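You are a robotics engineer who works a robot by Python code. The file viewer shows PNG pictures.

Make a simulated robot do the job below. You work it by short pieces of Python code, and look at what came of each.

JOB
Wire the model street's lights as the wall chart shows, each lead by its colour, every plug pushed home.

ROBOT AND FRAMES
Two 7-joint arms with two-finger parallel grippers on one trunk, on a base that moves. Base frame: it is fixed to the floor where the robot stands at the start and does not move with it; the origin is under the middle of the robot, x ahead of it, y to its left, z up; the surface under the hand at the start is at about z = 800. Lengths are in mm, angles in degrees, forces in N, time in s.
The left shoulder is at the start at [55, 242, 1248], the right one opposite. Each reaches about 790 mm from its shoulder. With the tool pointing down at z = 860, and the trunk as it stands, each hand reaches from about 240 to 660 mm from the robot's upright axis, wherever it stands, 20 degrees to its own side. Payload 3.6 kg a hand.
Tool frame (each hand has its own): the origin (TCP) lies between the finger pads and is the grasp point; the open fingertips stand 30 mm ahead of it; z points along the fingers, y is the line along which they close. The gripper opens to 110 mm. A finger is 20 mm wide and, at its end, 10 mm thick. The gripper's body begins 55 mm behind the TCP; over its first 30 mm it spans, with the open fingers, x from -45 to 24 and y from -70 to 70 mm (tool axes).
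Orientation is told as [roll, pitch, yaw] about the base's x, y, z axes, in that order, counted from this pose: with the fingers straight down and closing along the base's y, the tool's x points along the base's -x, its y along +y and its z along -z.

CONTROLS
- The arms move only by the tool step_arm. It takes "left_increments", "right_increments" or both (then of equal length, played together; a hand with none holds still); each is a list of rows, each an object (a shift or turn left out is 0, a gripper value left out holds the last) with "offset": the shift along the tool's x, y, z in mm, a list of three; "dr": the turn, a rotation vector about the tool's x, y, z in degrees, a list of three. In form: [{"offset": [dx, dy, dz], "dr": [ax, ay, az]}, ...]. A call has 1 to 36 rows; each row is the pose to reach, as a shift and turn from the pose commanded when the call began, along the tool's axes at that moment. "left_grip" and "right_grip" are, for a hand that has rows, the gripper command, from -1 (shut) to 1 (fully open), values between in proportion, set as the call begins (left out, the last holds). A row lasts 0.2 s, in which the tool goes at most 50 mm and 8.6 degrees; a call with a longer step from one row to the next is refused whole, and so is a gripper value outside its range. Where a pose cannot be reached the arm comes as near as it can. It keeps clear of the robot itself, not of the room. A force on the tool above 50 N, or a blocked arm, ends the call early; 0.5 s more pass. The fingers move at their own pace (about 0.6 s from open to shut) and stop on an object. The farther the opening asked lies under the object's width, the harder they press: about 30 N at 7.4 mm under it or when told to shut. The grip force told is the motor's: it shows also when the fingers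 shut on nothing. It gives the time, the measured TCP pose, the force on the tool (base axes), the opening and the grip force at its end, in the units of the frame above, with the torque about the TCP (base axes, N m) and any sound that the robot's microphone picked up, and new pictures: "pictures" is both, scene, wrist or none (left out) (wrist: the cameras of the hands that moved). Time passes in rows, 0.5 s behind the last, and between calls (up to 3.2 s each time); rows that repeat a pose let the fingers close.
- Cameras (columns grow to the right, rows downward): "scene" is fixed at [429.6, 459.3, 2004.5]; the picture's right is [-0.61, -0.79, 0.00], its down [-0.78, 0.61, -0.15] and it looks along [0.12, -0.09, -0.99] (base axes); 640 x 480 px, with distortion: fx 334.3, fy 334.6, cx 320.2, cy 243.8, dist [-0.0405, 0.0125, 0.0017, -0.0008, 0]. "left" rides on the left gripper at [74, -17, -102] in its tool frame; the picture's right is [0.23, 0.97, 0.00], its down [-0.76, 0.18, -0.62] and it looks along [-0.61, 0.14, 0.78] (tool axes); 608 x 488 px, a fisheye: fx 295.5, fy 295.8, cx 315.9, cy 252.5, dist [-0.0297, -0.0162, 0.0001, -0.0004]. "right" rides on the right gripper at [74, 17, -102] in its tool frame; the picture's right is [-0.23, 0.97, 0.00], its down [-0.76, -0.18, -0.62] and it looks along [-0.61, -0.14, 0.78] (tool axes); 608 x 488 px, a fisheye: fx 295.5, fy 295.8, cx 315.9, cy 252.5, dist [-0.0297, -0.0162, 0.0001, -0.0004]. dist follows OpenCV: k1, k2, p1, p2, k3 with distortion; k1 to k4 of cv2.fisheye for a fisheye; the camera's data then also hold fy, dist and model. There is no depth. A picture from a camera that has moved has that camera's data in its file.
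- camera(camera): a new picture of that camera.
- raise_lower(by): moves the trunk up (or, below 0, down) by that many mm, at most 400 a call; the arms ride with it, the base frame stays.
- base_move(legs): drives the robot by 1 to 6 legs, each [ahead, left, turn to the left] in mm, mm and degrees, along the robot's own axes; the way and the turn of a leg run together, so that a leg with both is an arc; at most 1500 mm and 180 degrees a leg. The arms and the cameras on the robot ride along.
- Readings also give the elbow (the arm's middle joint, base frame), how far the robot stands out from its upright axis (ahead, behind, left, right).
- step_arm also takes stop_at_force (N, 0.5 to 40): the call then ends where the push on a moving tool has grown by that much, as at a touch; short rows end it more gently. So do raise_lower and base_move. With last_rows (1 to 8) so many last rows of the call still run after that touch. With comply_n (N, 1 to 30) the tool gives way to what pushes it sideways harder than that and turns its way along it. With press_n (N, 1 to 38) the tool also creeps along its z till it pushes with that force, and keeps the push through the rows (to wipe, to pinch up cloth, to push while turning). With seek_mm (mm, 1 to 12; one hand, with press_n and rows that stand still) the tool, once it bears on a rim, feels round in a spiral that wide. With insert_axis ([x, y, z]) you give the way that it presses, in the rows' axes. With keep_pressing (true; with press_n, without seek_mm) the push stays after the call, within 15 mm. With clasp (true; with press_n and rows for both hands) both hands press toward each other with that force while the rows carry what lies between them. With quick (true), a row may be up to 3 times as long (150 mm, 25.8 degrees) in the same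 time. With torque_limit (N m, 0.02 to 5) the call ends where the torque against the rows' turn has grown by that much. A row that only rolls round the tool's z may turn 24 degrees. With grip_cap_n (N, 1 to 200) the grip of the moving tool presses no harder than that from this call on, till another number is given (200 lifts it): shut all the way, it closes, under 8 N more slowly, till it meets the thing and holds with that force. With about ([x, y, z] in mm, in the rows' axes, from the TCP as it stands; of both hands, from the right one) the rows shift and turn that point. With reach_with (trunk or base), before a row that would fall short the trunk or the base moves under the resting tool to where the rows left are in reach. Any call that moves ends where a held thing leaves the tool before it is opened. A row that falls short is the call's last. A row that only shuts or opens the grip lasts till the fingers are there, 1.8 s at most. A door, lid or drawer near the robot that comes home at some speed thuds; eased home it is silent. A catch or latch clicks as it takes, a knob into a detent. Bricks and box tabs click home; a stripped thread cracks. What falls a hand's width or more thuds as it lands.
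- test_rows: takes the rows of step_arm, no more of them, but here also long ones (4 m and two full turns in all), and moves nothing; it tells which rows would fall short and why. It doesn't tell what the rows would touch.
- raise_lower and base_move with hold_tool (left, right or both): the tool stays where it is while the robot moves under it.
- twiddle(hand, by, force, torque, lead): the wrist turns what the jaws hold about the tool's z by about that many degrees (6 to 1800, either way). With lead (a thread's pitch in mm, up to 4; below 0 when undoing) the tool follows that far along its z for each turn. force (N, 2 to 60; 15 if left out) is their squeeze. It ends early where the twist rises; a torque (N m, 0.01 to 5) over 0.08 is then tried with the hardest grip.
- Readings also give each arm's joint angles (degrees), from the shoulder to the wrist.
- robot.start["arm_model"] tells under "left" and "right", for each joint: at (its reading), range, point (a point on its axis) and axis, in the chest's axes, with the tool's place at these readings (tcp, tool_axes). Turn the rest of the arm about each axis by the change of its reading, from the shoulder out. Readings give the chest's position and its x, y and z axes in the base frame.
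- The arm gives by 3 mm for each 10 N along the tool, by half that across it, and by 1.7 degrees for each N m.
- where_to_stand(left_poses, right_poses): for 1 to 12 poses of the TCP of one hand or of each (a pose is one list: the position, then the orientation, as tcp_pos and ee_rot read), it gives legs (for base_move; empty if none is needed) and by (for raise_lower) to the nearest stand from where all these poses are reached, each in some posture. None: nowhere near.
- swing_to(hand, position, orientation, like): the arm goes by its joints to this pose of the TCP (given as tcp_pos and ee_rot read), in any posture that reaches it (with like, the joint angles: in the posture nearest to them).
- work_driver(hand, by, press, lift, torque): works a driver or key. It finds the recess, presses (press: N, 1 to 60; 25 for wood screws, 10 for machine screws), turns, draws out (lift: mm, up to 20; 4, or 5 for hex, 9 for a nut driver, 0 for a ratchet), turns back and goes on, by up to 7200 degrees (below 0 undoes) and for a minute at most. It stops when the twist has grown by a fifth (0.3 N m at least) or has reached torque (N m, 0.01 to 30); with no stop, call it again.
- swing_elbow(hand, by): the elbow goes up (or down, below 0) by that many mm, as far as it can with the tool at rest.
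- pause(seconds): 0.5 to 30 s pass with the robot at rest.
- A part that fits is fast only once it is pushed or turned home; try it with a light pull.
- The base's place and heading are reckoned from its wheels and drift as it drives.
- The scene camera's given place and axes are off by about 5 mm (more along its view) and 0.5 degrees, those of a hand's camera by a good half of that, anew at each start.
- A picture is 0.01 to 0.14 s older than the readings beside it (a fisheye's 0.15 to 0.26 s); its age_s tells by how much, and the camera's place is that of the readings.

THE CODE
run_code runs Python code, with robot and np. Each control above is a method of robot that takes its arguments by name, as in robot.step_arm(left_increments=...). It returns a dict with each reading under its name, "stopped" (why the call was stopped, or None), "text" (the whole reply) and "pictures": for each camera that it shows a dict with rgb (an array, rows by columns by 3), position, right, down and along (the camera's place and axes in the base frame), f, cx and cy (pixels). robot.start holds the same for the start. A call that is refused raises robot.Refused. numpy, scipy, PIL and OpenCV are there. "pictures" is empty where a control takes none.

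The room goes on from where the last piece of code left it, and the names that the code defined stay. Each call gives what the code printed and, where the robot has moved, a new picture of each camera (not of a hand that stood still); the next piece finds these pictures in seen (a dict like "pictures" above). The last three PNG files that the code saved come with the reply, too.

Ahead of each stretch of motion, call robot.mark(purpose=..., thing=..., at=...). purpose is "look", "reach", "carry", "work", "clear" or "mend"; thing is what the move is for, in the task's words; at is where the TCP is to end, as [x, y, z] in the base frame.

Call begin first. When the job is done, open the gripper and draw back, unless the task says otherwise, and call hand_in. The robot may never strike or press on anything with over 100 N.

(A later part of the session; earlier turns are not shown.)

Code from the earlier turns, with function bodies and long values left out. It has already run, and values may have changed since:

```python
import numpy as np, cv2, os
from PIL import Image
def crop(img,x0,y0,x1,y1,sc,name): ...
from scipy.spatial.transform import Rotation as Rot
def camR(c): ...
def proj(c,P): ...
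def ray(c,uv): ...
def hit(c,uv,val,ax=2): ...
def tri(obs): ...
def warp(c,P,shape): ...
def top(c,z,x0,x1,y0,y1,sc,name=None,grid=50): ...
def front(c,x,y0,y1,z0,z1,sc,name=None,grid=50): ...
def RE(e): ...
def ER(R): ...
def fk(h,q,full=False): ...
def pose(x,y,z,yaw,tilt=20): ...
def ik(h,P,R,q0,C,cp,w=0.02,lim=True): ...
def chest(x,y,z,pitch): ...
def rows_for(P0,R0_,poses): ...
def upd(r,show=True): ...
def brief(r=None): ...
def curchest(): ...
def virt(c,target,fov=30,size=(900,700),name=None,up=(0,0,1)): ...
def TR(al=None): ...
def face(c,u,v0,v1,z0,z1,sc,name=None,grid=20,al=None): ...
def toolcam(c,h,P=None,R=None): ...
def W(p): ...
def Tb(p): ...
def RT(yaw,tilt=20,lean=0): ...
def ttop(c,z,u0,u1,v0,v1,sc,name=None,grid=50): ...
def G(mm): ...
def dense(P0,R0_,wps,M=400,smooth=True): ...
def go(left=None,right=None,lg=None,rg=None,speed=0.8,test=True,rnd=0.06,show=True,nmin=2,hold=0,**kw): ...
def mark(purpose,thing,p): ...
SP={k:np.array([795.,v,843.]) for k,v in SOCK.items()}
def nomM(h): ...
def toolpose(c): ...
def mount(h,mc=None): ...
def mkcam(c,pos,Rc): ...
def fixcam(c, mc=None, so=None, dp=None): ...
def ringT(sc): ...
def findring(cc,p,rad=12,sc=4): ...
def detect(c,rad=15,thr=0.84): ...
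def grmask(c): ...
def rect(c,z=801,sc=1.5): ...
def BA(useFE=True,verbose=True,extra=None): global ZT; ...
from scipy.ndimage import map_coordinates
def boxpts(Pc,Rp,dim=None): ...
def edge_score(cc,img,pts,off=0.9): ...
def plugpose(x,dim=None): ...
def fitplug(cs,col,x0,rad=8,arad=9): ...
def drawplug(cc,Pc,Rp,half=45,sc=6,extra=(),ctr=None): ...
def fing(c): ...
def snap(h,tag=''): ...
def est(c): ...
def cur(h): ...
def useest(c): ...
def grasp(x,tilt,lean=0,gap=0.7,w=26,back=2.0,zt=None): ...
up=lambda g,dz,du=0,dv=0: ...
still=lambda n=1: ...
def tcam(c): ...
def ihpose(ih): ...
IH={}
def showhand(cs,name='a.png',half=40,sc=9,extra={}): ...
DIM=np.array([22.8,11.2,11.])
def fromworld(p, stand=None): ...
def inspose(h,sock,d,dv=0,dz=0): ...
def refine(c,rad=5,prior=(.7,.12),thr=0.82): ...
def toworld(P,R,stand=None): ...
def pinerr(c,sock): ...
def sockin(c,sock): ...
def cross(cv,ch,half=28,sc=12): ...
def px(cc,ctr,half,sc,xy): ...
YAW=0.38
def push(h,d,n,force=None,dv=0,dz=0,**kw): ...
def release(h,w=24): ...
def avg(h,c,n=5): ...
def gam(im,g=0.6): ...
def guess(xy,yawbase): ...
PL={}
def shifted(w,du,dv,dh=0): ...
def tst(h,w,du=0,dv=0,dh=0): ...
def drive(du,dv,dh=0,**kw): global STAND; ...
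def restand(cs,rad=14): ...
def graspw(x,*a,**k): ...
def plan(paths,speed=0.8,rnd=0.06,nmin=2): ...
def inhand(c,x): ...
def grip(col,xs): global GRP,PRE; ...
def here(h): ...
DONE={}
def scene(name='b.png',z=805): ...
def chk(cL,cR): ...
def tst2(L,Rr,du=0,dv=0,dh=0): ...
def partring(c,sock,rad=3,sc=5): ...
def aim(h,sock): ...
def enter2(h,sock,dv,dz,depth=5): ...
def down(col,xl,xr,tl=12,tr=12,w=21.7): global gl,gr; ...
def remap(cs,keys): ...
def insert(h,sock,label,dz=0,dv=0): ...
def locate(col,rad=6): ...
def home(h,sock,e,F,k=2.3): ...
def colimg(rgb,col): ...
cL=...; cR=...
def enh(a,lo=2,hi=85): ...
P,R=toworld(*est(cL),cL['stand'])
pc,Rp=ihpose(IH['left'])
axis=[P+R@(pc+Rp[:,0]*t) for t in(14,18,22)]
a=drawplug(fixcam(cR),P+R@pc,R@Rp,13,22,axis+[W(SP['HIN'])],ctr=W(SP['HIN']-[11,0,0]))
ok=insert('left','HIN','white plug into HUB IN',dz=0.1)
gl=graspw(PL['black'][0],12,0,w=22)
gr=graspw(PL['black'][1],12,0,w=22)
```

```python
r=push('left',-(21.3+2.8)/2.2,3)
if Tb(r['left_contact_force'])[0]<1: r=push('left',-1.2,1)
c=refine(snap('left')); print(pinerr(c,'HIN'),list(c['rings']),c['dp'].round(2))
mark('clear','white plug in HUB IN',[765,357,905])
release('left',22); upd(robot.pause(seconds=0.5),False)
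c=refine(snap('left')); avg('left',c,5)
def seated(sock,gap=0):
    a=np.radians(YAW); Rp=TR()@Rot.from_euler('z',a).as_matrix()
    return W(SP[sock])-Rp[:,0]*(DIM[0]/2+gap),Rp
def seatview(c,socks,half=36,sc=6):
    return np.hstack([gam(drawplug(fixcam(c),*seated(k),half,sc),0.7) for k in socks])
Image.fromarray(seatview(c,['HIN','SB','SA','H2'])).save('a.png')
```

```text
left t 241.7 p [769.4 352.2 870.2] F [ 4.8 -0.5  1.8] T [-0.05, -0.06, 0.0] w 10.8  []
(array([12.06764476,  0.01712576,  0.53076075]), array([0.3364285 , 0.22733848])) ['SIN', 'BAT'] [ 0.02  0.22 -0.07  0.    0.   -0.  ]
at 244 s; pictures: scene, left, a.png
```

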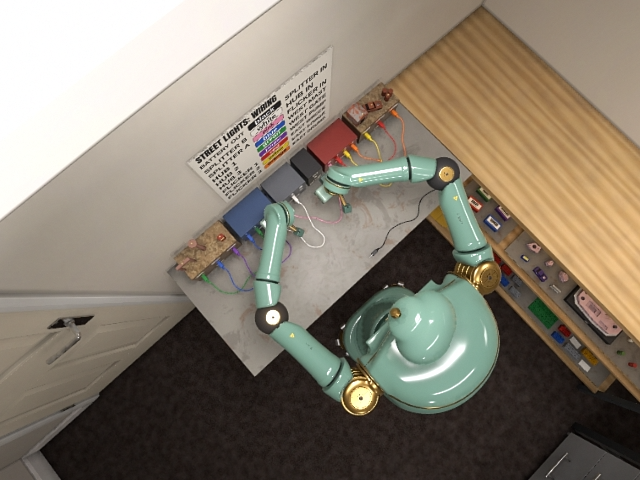

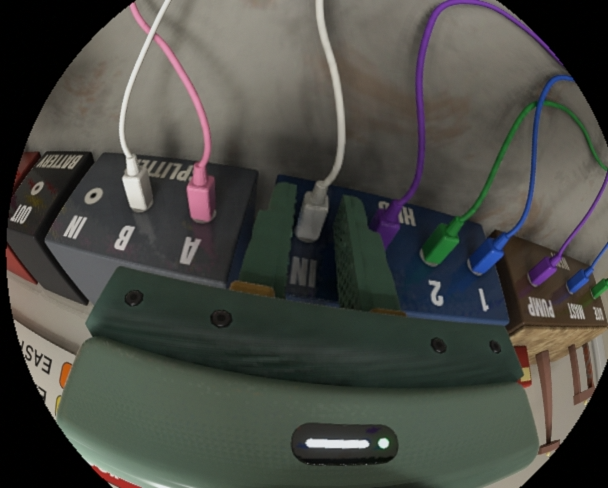

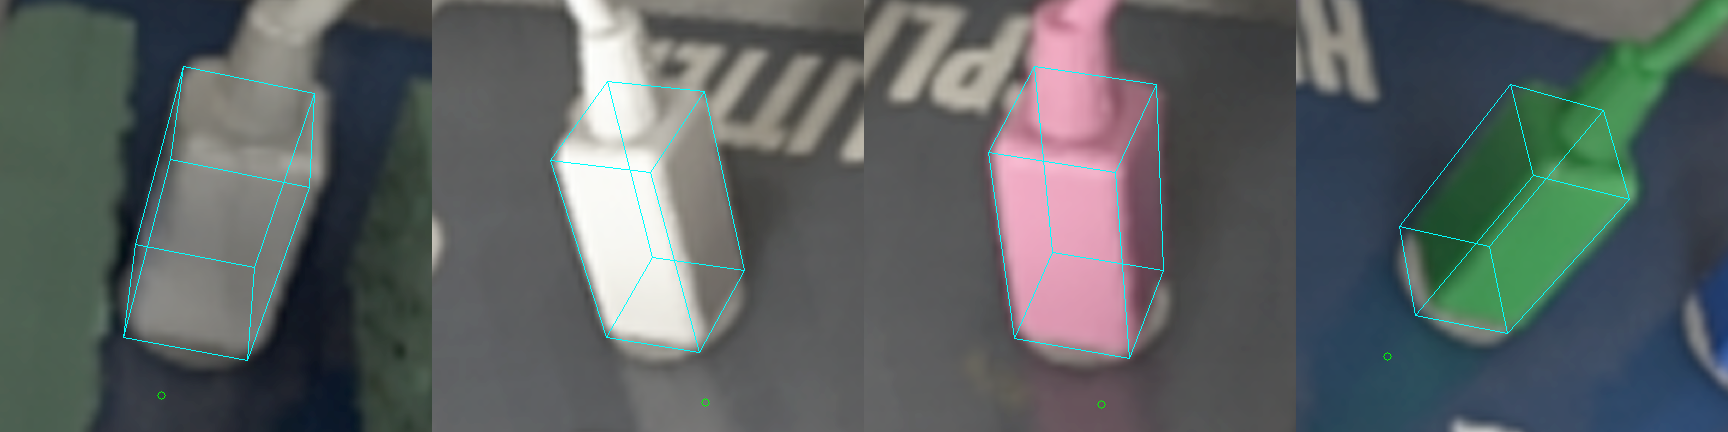

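```python
import matplotlib; matplotlib.use('Agg'); import matplotlib.pyplot as plt
def profile(c,sock):
    cc=fixcam(c); us=np.arange(-30,9,0.1); out=[]
    cp_=Tb(cc['position']); p=SP[sock]
    for dv in(-1,0,1):
        P=np.stack([p[0]+us,np.full_like(us,p[1]+dv),np.full_like(us,p[2]+5.5)],1)@TR().T
        uv=proj(cc,P); out.append(np.stack([map_coordinates(c['rgb'][...,k].astype(float),[uv[:,1],uv[:,0]],order=3) for k in range(3)],1))
    return us,np.mean(out,0),1.5*(p[0]-cp_[0])/(cp_[2]-p[2]-5.5)
avg('left',c,10)
fig,ax=plt.subplots(5,1,figsize=(11,9),sharex=True)
for a,k in zip(ax,['HIN','SA','SB','H2','H1']):
    us,v,e=profile(c,k)
    for i,col in enumerate('rgb'): a.plot(us,v[:,i],col)
    a.axvline(e,color='k'); a.set_ylabel(k); a.set_xticks(np.arange(-30,9,1)); a.grid(alpha=.3); a.tick_params(labelsize=7)
plt.tight_layout(); plt.savefig('a.png',dpi=100); plt.close()
```

```text
Traceback (most recent call last):
  File "code86", line 2, in <module>
    import matplotlib; matplotlib.use('Agg'); import matplotlib.pyplot as plt
    ^^^^^^^^^^^^^^^^^
ModuleNotFoundError: No module named 'matplotlib'
at 244 s; pictures: none, as the robot has not moved
```

```python
def strip(c,sock,sc=16):
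    cc=fixcam(c); p=SP[sock]; cp_=Tb(cc['position'])
    V,U=np.meshgrid(np.arange(9,-9,-1/sc),np.arange(-38,9,1/sc),indexing='ij')
    im=warp(cc,np.stack([p[0]+U,p[1]+V,np.full_like(U,p[2]+5.5)],-1)@TR().T,U.shape)
    im=enh(im,1,97).copy(); e=1.5*(p[0]-cp_[0])/(cp_[2]-p[2]-5.5)
    for u in range(-38,9):
        x=int((u+38)*sc); cv2.line(im,(x,0),(x,14 if u%5 else 30),(255,255,0),1)
    for u,col in((0,(0,255,255)),(-24,(0,255,255)),(e,(255,0,0))):
        x=int((u+38)*sc); cv2.line(im,(x,30),(x,im.shape[0]),col,1)
    cv2.putText(im,sock,(5,60),0,0.8,(255,255,0),2); return im
avg('left',c,10); print(list(c['rings']),c['dp'].round(2))
Image.fromarray(np.vstack([np.hstack([strip(c,a),strip(c,b)]) for a,b in(('HIN','SA'),('SB','H2'))])).save('a.png')
```

```text
['SIN', 'BAT'] [-0.06  0.09 -0.1   0.01  0.   -0.01]
at 244 s; pictures: a.png
```

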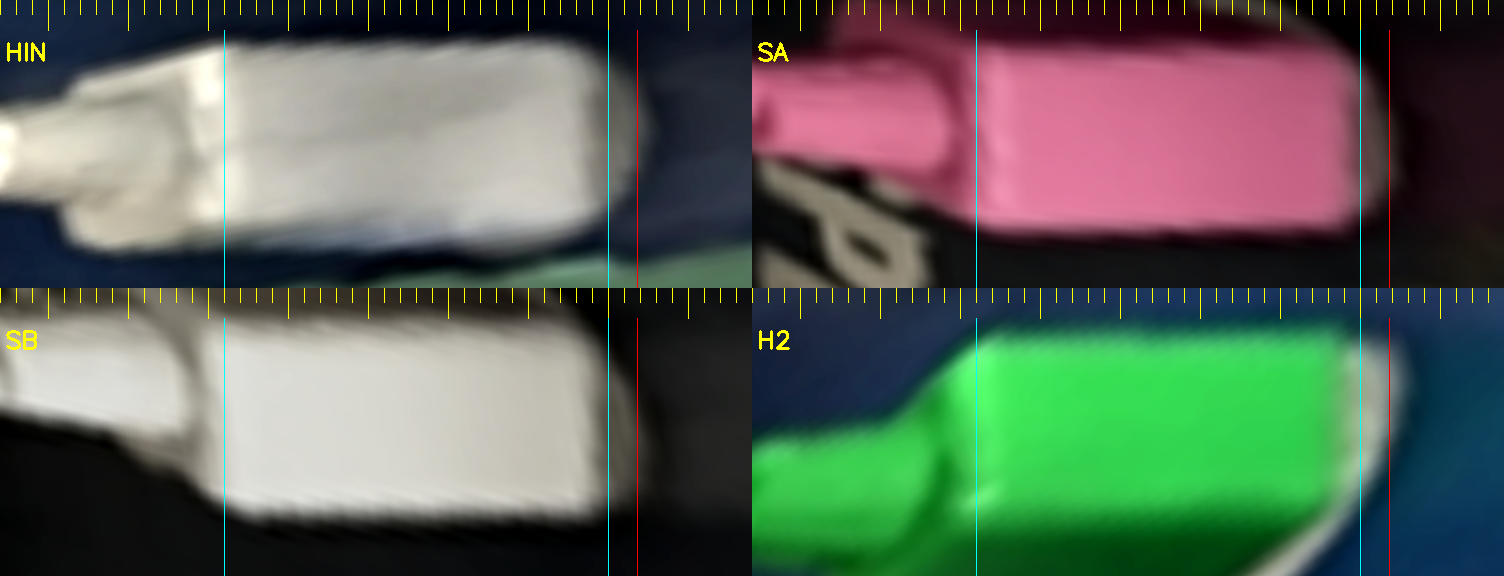

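```python
for du,dv in((0,-100),(0,-120),(0,-140),(-10,-120),(10,-120)):
    wl=up(inspose('left','SIN',25),30,0,120); wr=up(inspose('right','BAT',40),40,0,-130)
    print(du,dv,tst2([up(gl,60,40),up(gl,50),gl],[up(gr,60,40),up(gr,50),gr],du,dv),'|',tst2([wl,wl,wl],[inspose('right','BAT',30,0,40),inspose('right','BAT',8),inspose('right','BAT',-24)],du,dv),'|',tst2([inspose('left','SIN',30,0,40),inspose('left','SIN',8),inspose('left','SIN',-24)],[wr,wr,wr],du,dv))
```

```text
0 -100 ok | ok | ok
0 -120 ok | ok | ok
0 -140 ok | ok | ok
-10 -120 ok | ok | ok
10 -120 ok | ok | ok
at 244 s; pictures: scene
```

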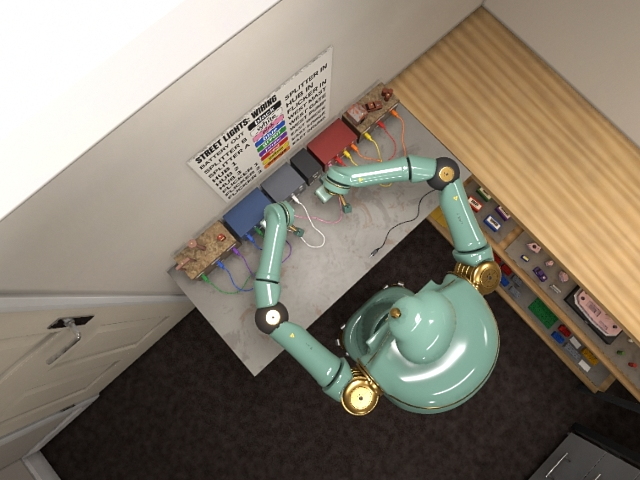

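```python
hl,hr=here('left'),here('right')
mark('reach','black lead',gl[0])
du,dv=0,-110
go(left=[up(hl,35,-8),([705,345,925],RT(22,14)),up(gl,55,-du,-dv)],right=[up(hr,0,-3,-2),([670,110,915],RT(-20,12)),up(gr,55,-du,-dv)],speed=0.8,rnd=0.04)
drive(du,dv)
cL,cR,xl,xr=locate('black',8)
```

```text
t=247.7 stop=None
 l: p=[423.4, 309.0, 888.9] r=[0.2, -12.1, 96.4] F=[0.3, 0.6, -0.3] w=22.0 g=0.0 q=[114, 4, -86, 113, -123, 127, -23]
 r: p=[469.3, -70.9, 886.7] r=[0.1, -11.8, -84.4] F=[1.0, 1.5, 0.0] w=21.9 g=0.1 q=[149, 83, -124, 134, -134, 125, -87]
t=249.1 stop=None
 l: p=[430.2, 197.0, 889.2] r=[0.2, -11.9, 96.8] F=[0.6, 1.2, -0.9] w=22.0 g=0.1 q=[114, 4, -86, 113, -123, 128, -23]
 r: p=[477.1, -182.4, 886.0] r=[0.1, -11.7, -84.4] F=[-1.4, 0.3, 0.4] w=21.9 g=0.0 q=[149, 83, -124, 134, -134, 125, -87]
base [ 70.  170.4] 4.0
[448.8 171.   92.5] [449.1 172.9  92.7] [ 467.1 -228.   -87.5] [ 467.5 -226.2  -88.4]
at 249 s; pictures: scene, right, left, b.png
```

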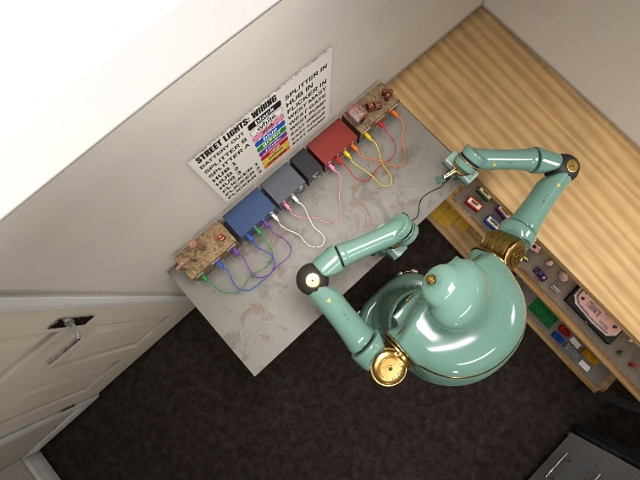

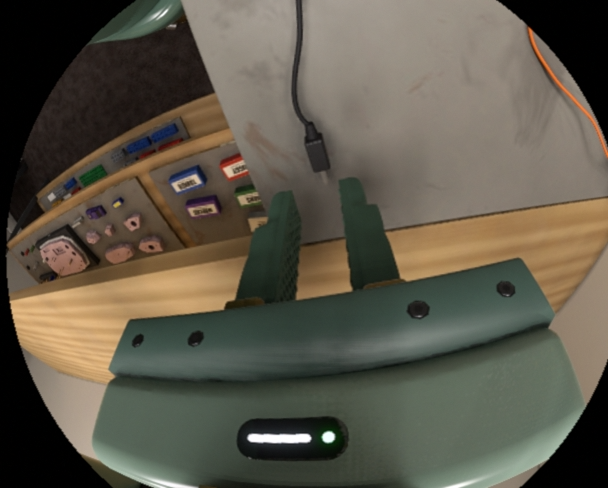

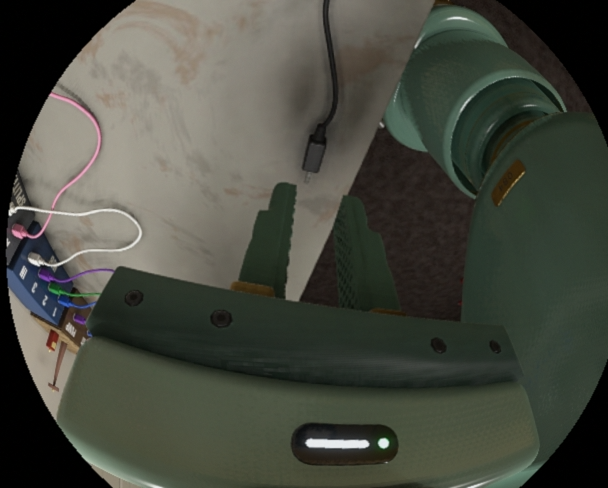

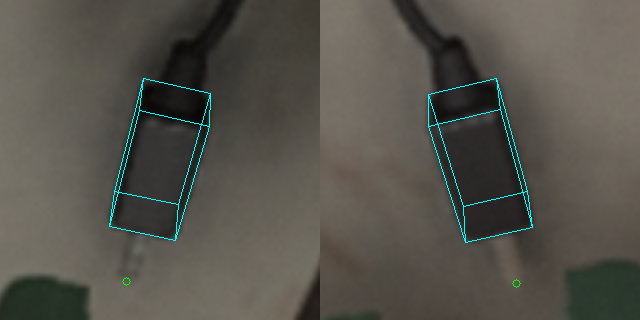

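```python
_fit=fitplug
def fitplug(cs,col,x0,rad=8,arad=9):
    x=_fit(cs,col,x0,rad,arad)
    if rad==0 and np.abs(x[:2]-np.array(x0)[:2]).max()>2.5: print('fit doubtful',x); return np.array(x0,float)
    return x
down('black',xl,xr,12,12)
```

```text
fit doubtful [447.69039582 167.51051723  93.78804983]
left z 833.11 plug [448.8 171.   92.5] in hand [-3.75 -0.86 28.35] 12.0 []
right z 832.9 plug [ 466.9 -229.5  -88.7] in hand [-3.71 -0.18 28.1 ] 11.8 []
t=252.1 stop=None
 l: p=[434.5, 198.5, 833.1] r=[0.2, -12.0, 96.3] F=[-0.6, 1.1, -0.2] w=11.1 g=29.9 q=[108, 4, -92, 113, -128, 122, -21]
 r: p=[476.7, -182.0, 833.3] r=[-0.3, -11.8, -83.5] F=[-0.4, -0.6, -0.2] w=10.8 g=30.2 q=[140, 83, -126, 135, -136, 114, -79]
left 833.11 833.52 832.97 [-3.82 -0.55 28.17 11.99]
right 832.9 832.73 832.97 [-3.68 -0.6  27.75 11.82]
at 252 s; pictures: scene, right, left, a.png
```

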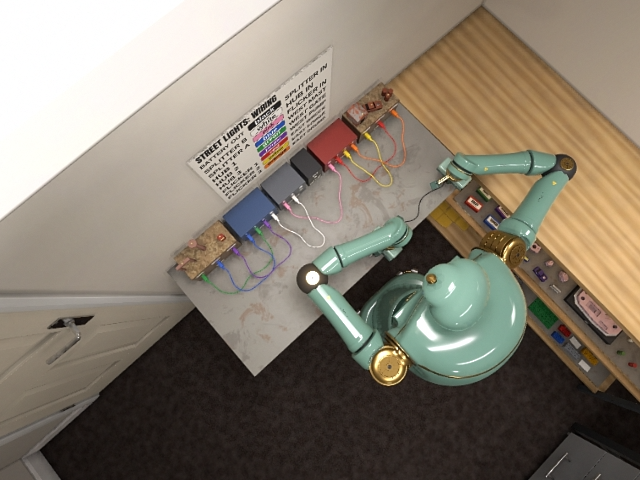

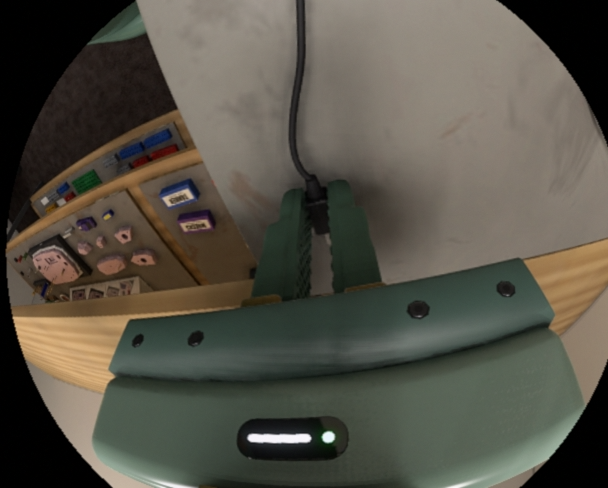

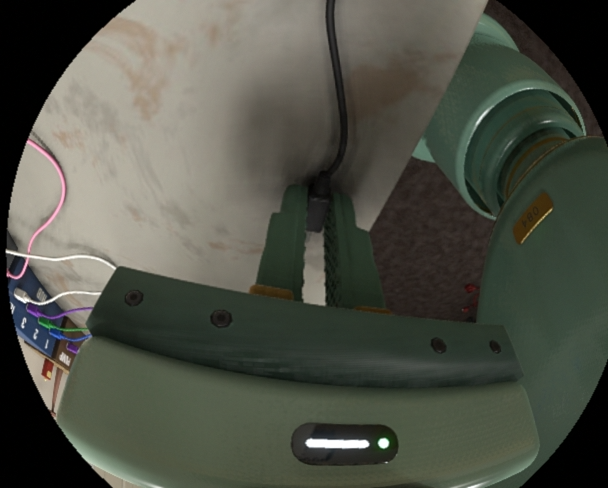

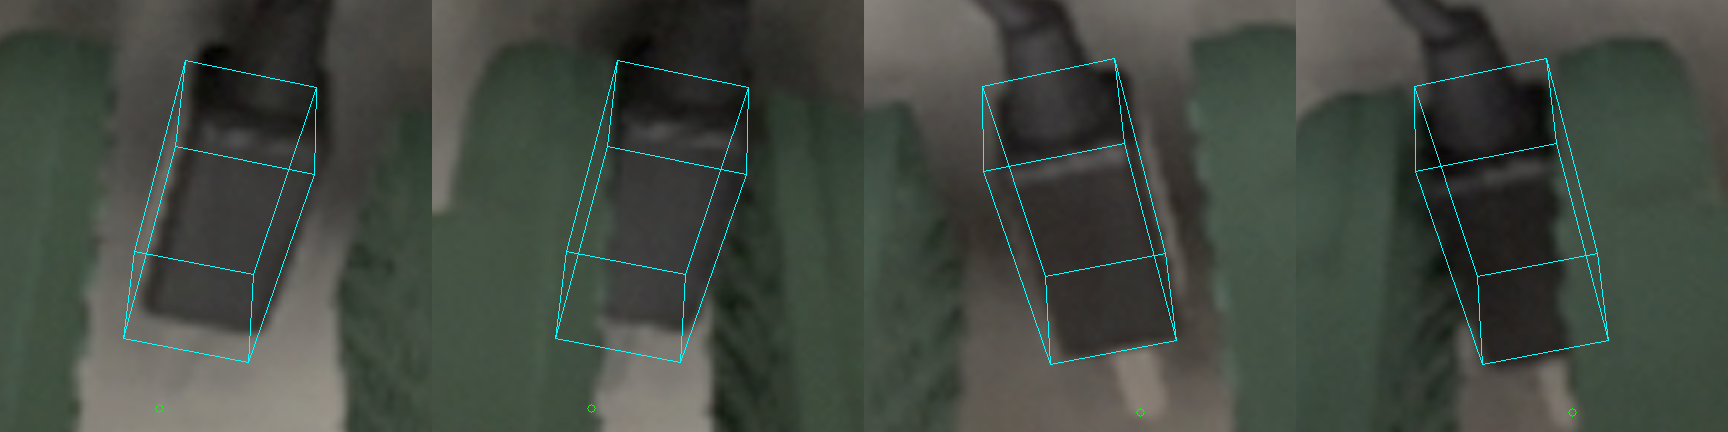

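```python
IH['left'][0]+=2.9; IH['left'][2]-=0.6; IH['right'][2]-=0.8
hl,hr=here('left'),here('right')
mark('carry','black lead',inspose('left','SIN',8)[0])
wr=up(inspose('right','BAT',28),30,0,-120)
go(right=[up(hr,50,10,8),([530,-130,975],RT(-58,12)),up(wr,70,-35),up(wr,15,-5),wr],
   left=[up(hl,50,12,-3),([530,190,975],RT(58,12)),inspose('left','SIN',65,0,105),inspose('left','SIN',24,0,30),inspose('left','SIN',10)],speed=0.75,rnd=0.035,hold=1)
cL=snap('left'); cR=snap('right'); restand([cL,cR],10)
cL=aim('left','SIN'); avg('right',cR,8)
Image.fromarray(gam(np.hstack([cross(cR,cL,20,12),drawplug(tcam(cL),*ihpose(IH['left']),40,6,sockin(cL,'SIN'))]))).save('a.png')
```

```text
t=256.9 stop=None
 l: p=[729.6, 275.0, 873.5] r=[0.1, -12.4, 4.8] F=[0.7, 1.1, -0.4] w=11.1 g=30.0 q=[118, 9, -101, 64, -115, 93, -152]
 r: p=[724.1, 86.1, 900.3] r=[-0.1, -12.1, 4.5] F=[-0.3, -0.6, -0.8] w=10.8 g=30.1 q=[125, 23, -106, 77, -109, 91, -155]
stand 8 [-0.85  8.4   0.66] max res px 0.11 [['BAT'], ['SIN', 'BAT']]
left SIN err [-11.17   3.5    1.89] [0.76 0.46] dp [-0.04 -0.36  0.09 -0.01 -0.   -0.01] 1 own ring 0 None res 0.08
at 257 s; pictures: scene, right, left, a.png
```

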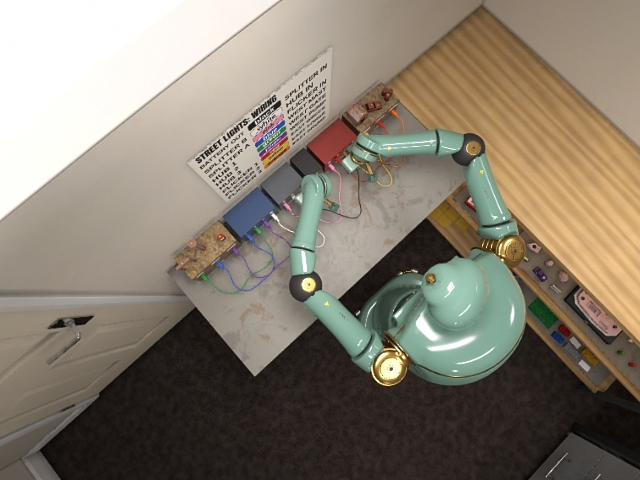

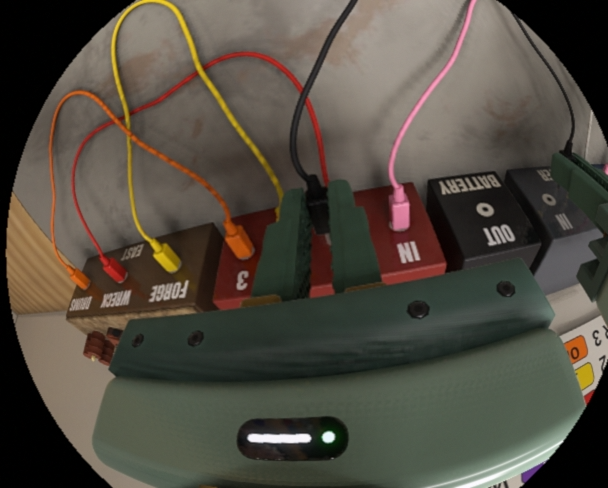

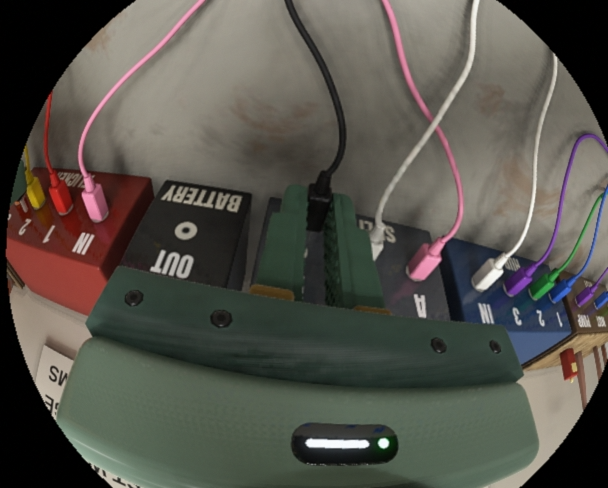

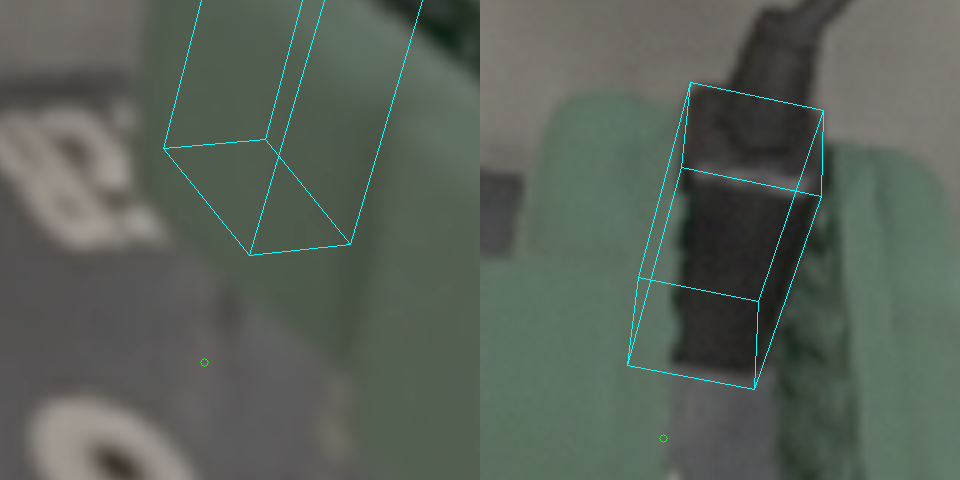

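```python
go(left=[inspose('left','SIN',4,0,-0.5)],speed=0.07,show=False)
cL=aim('left','SIN'); cR=refine(snap('right')); avg('right',cR,12)
P,R=toworld(*est(cL),cL['stand']); pc,Rp=ihpose(IH['left'])
axis=[P+R@(pc+Rp[:,0]*t) for t in(14,18,22)]
a=drawplug(fixcam(cR),P+R@pc,R@Rp,13,20,axis+[W(SP['SIN'])],ctr=W(SP['SIN']-[6,0,0]))
Image.fromarray(np.hstack([enh(a,2,90),gam(drawplug(tcam(cL),pc,Rp,20,13,sockin(cL,'SIN'),ctr=sockin(cL,'SIN')[0]),0.5)])).save('a.png')
```

```text
left SIN err [-4.15 -0.24 -1.06] [ 0.21 -0.16] dp [-0.57 -1.36 -0.76 -0.02  0.02 -0.03] 1 own ring 0.99 [0.33 0.27] res 0.19
at 258 s; pictures: scene, left, a.png
```

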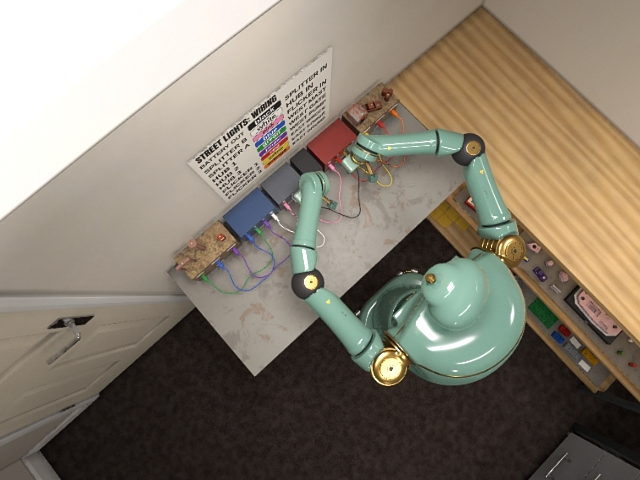

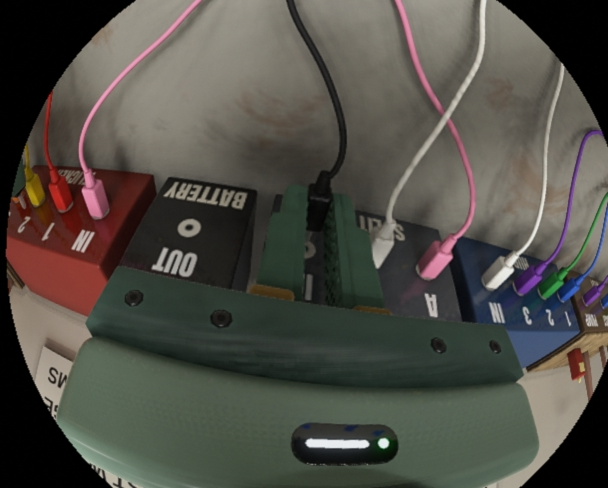

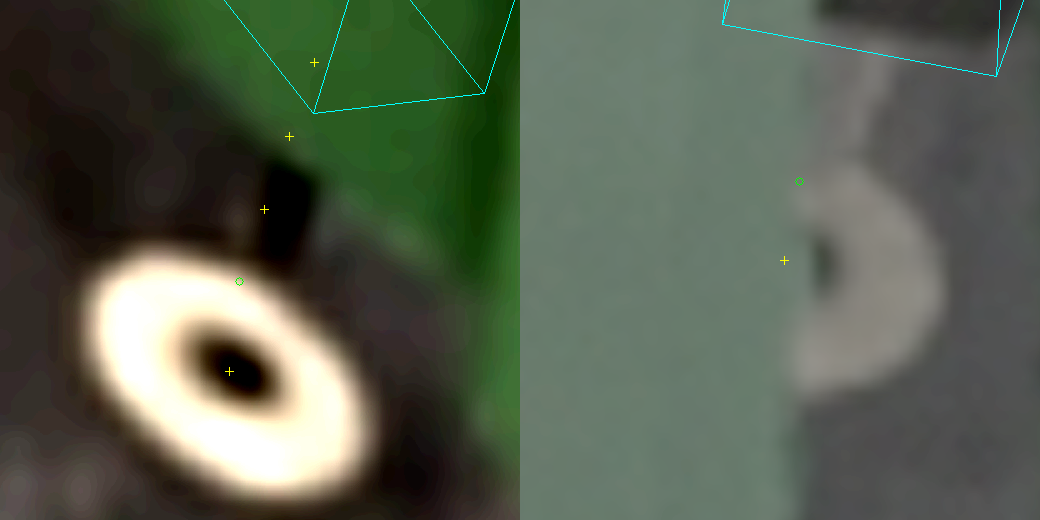

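```python
ok=insert('left','SIN','black plug into SPLITTER IN',dz=-0.2,dv=-0.3); print(ok)
if ok:
    mark('clear','black plug in SPLITTER IN',[712,345,910])
    release('left',22); hl=here('left'); cR=refine(snap('right')); useest(cR)
    mark('carry','black lead',inspose('right','BAT',8)[0])
    go(left=[up(hl,35,-6),([745,255,918],RT(0,12)),([720,335,912],RT(0,12)),([712,345,908],RT(0,12))],
       right=[up(here('right'),1,0,2),up(here('right'),0,3,25),inspose('right','BAT',16,-5,20),inspose('right','BAT',7)],speed=0.6,rnd=0.03,hold=1)
    cR=aim('right','BAT'); cL=refine(snap('left')); avg('left',cL,8)
    Image.fromarray(gam(np.hstack([cross(cL,cR,20,12),drawplug(tcam(cR),*ihpose(IH['right']),40,6,sockin(cR,'BAT'))]),0.5)).save('a.png')
```

```text
enter [ 4.33  0.03 -0.22] F [-2.4  0.5 -0.7]  1
left t 261.4 p [775.6 209.4 872.8] F [-18.4   4.4  -0.4] T [0.08, 0.49, 0.08] w 11.1  ['heard: snap']
 home [14.59 -0.03 -0.2 ] [ 0.5 -1.2]
left t 262.3 p [774.7 210.4 871.3] F [ 4.3 -0.8 -0.2] T [-0.01, -0.05, -0.04] w 11.1  []
 pull [14.62  0.02 -0.04]
True
t=265.2 stop=None
 l: p=[682.2, 401.3, 906.9] r=[-0.2, -11.9, 4.8] F=[0.7, 0.2, 0.8] w=22.2 g=0.1 q=[123, 33, -101, 86, -116, 96, -156]
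 r: p=[735.1, 203.7, 871.9] r=[-0.1, -12.1, 4.5] F=[0.4, -0.4, 0.4] w=10.8 g=30.2 q=[118, 2, -106, 56, -108, 90, -154]
right BAT err [-8.65  0.03  0.8 ] [0.43 0.18] dp [ 0.06  0.09  0.07  0.   -0.    0.  ] 0 own ring 1.0 [-0.11 -0.15] res 0.02
at 265 s; pictures: scene, right, left, a.png
```

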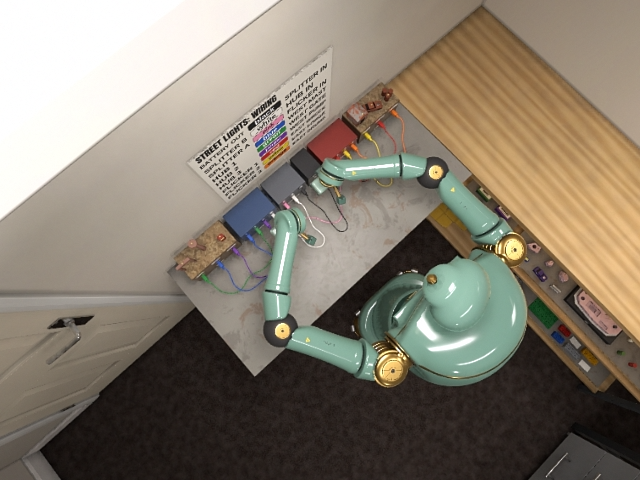

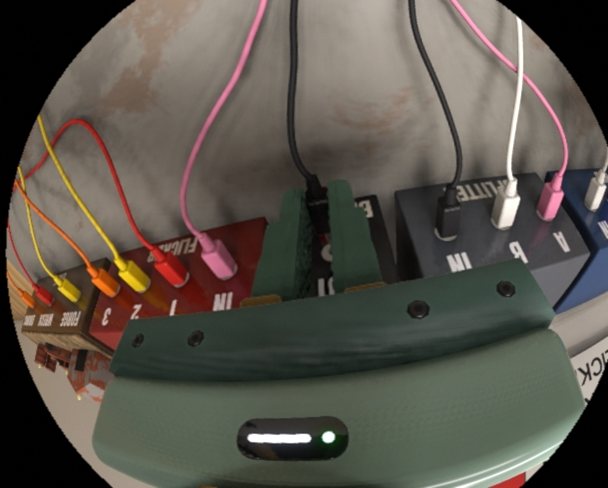

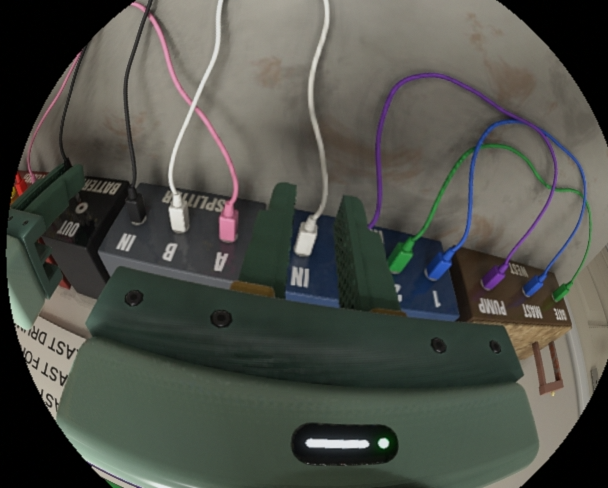

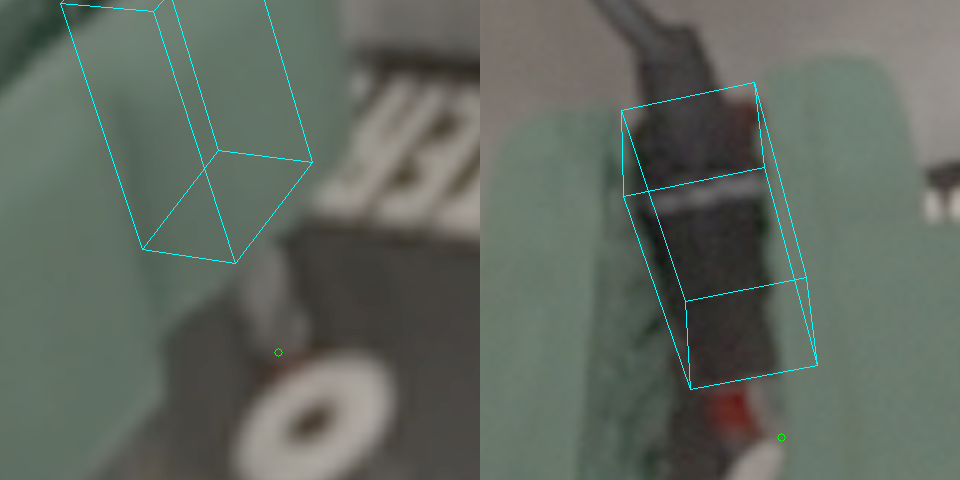

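```python
ok=insert('right','BAT','black plug into BATTERY OUT',dz=0.4); print(ok)
```

```text
enter [ 6.07  0.27 -0.04] F [-2.2  0.8  1.4]  0
right t 268.8 p [769.6 141.8 872.5] F [-21.5  -2.1   1.7] T [-0.13, 0.35, -0.02] w 10.8  ['heard: snap']
 home [12.17  0.02  1.24] [ 0.2 -1. ]
right t 269.8 p [769.8 141.7 870.2] F [7.2 1.2 1.2] T [-0.01, -0.27, 0.05] w 10.8  []
 pull [13.05 -0.06  0.18]
True
at 270 s; pictures: scene, right
```

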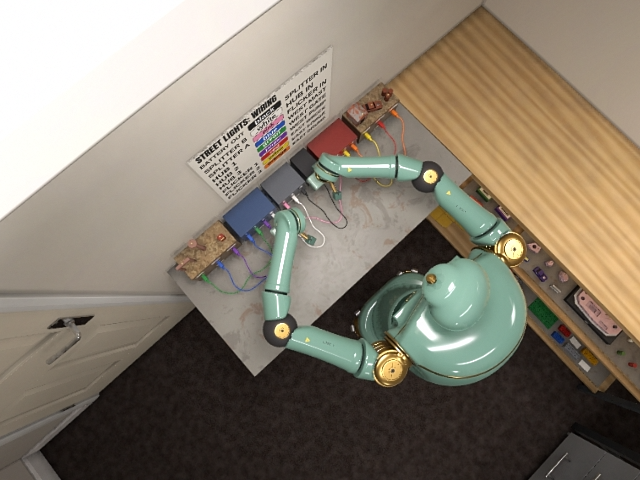

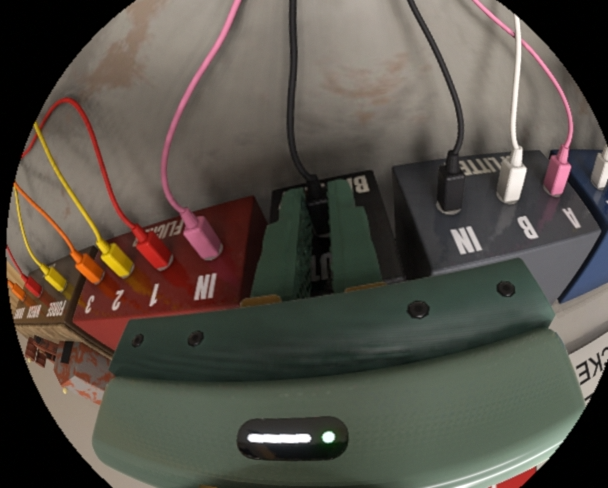

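```python
r=push('right',8.5,4,28); F=-Tb(r['right_contact_force'])[0]
r=push('right',-F/2.8,2)
mark('clear','black plug in BATTERY OUT',[700,100,940])
release('right',22); upd(robot.pause(seconds=0.5))
c=snap('right'); avg('right',c,8); c['rings']={}
Image.fromarray(np.vstack([np.hstack([strip(c,a),strip(c,b)]) for a,b in(('BAT','SIN'),('FIN','F1'))])).save('a.png')
```

```text
right t 270.9 p [770.4 142.5 871.8] F [-15.   -2.6   2. ] T [-0.1, 0.27, -0.07] w 10.8  []
right t 272.1 p [769.9 142.3 871.3] F [0.4 0.8 4. ] T [0.05, -0.1, 0.08] w 10.8  []
t=273.9 stop=None
 l: p=[682.0, 401.2, 906.9] r=[-0.2, -11.9, 4.8] F=[0.2, -0.9, -0.6] w=22.2 g=0.1 q=[123, 33, -101, 86, -116, 96, -155]
 r: p=[755.5, 204.4, 870.7] r=[0.1, -11.7, 4.4] F=[0.2, -0.7, 0.1] w=21.9 g=0.0 q=[117, -1, -106, 46, -106, 91, -160]
at 274 s; pictures: scene, right, a.png
```

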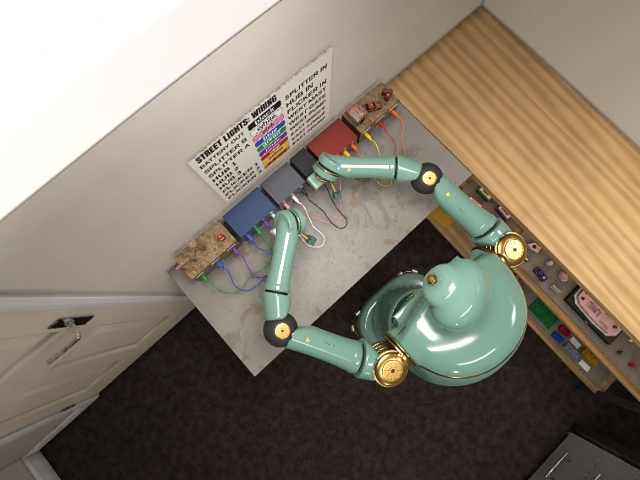

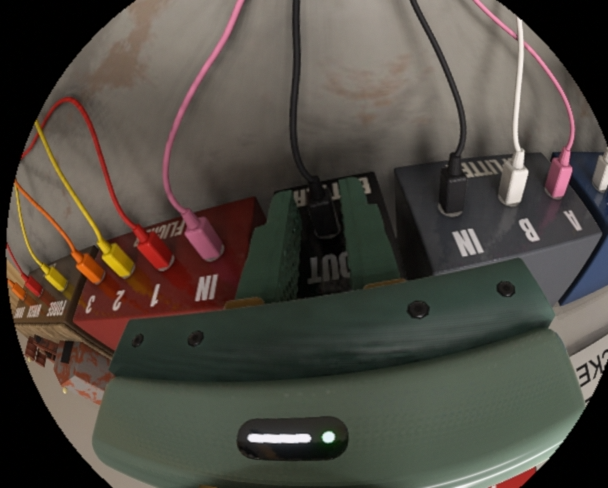

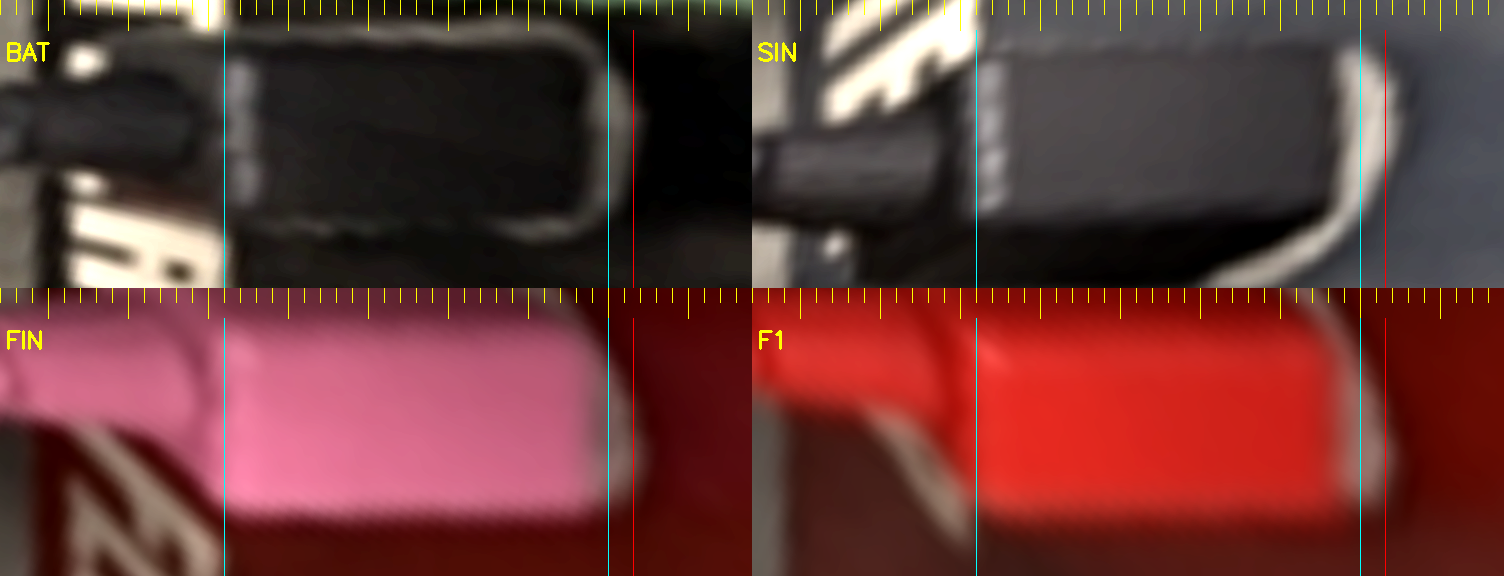

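```python
hr=here('right')
mark('clear','wired street lights',[620,-30,1000])
go(right=[up(hr,35,-6),up(hr,70,-30,-10)],speed=0.7,show=False)
go(right=[([630,-30,985],RT(0,22))],left=[([630,480,985],RT(0,22))],lg=110,rg=110,speed=0.7,hold=1)
cL=snap('left'); cR=snap('right'); avg('left',cL,6); avg('right',cR,6); cL['rings']={}; cR['rings']={}
a=face(fixcam(cL),793,180,730,800,900,3,grid=0); b=face(fixcam(cR),794.5,-280,270,800,900,3,grid=0)
Image.fromarray(np.vstack([a,b])).save('a.png'); _=scene()
print(DONE)
```

```text
t=277.5 stop=None
 l: p=[588.3, 531.6, 985.3] r=[-0.1, -21.7, 4.7] F=[0.1, -0.2, 0.1] w=109.5 g=0.1 q=[137, 64, -102, 111, -120, 101, -163]
 r: p=[630.6, 22.9, 984.8] r=[0.2, -21.9, 4.7] F=[0.1, 0.6, -0.1] w=109.5 g=0.1 q=[138, 44, -104, 111, -115, 95, -143]
{'FORGE': (np.float64(13.57), np.float64(19.5), np.float64(13.57)), 'F2': (np.float64(14.09), np.float64(22.0), np.float64(13.95)), 'FIN': (np.float64(14.64), np.float64(16.9), np.float64(14.75)), 'SA': (np.float64(14.87), np.float64(19.1), np.float64(14.89)), 'DRUMS': (np.float64(13.01), np.float64(22.2), np.float64(12.63)), 'F3': (np.float64(13.13), np.float64(20.6), np.float64(12.95)), 'H2': (np.float64(14.62), np.float64(21.3), np.float64(14.58)), 'GATE': (np.float64(14.27), np.float64(19.0), np.float64(14.27)), 'H1': (14.11, 25, np.float64(14.17)), 'MAST': (np.float64(15.29), np.float64(20.3), np.float64(15.38)), 'H3': (np.float64(12.98), np.float64(23.1), np.float64(12.94)), 'PUMP': (np.float64(13.13), np.float64(18.8), np.float64(13.37)), 'SB': (np.float64(14.88), np.float64(16.4), np.float64(15.01)), 'SIN': (np.float64(14.59), np.float64(18.4), np.float64(14.62)), 'BAT': (np.float64(12.17), np.float64(21.5), np.float64(13.05))}
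at 278 s; pictures: scene, right, left, a.png, b.png
```

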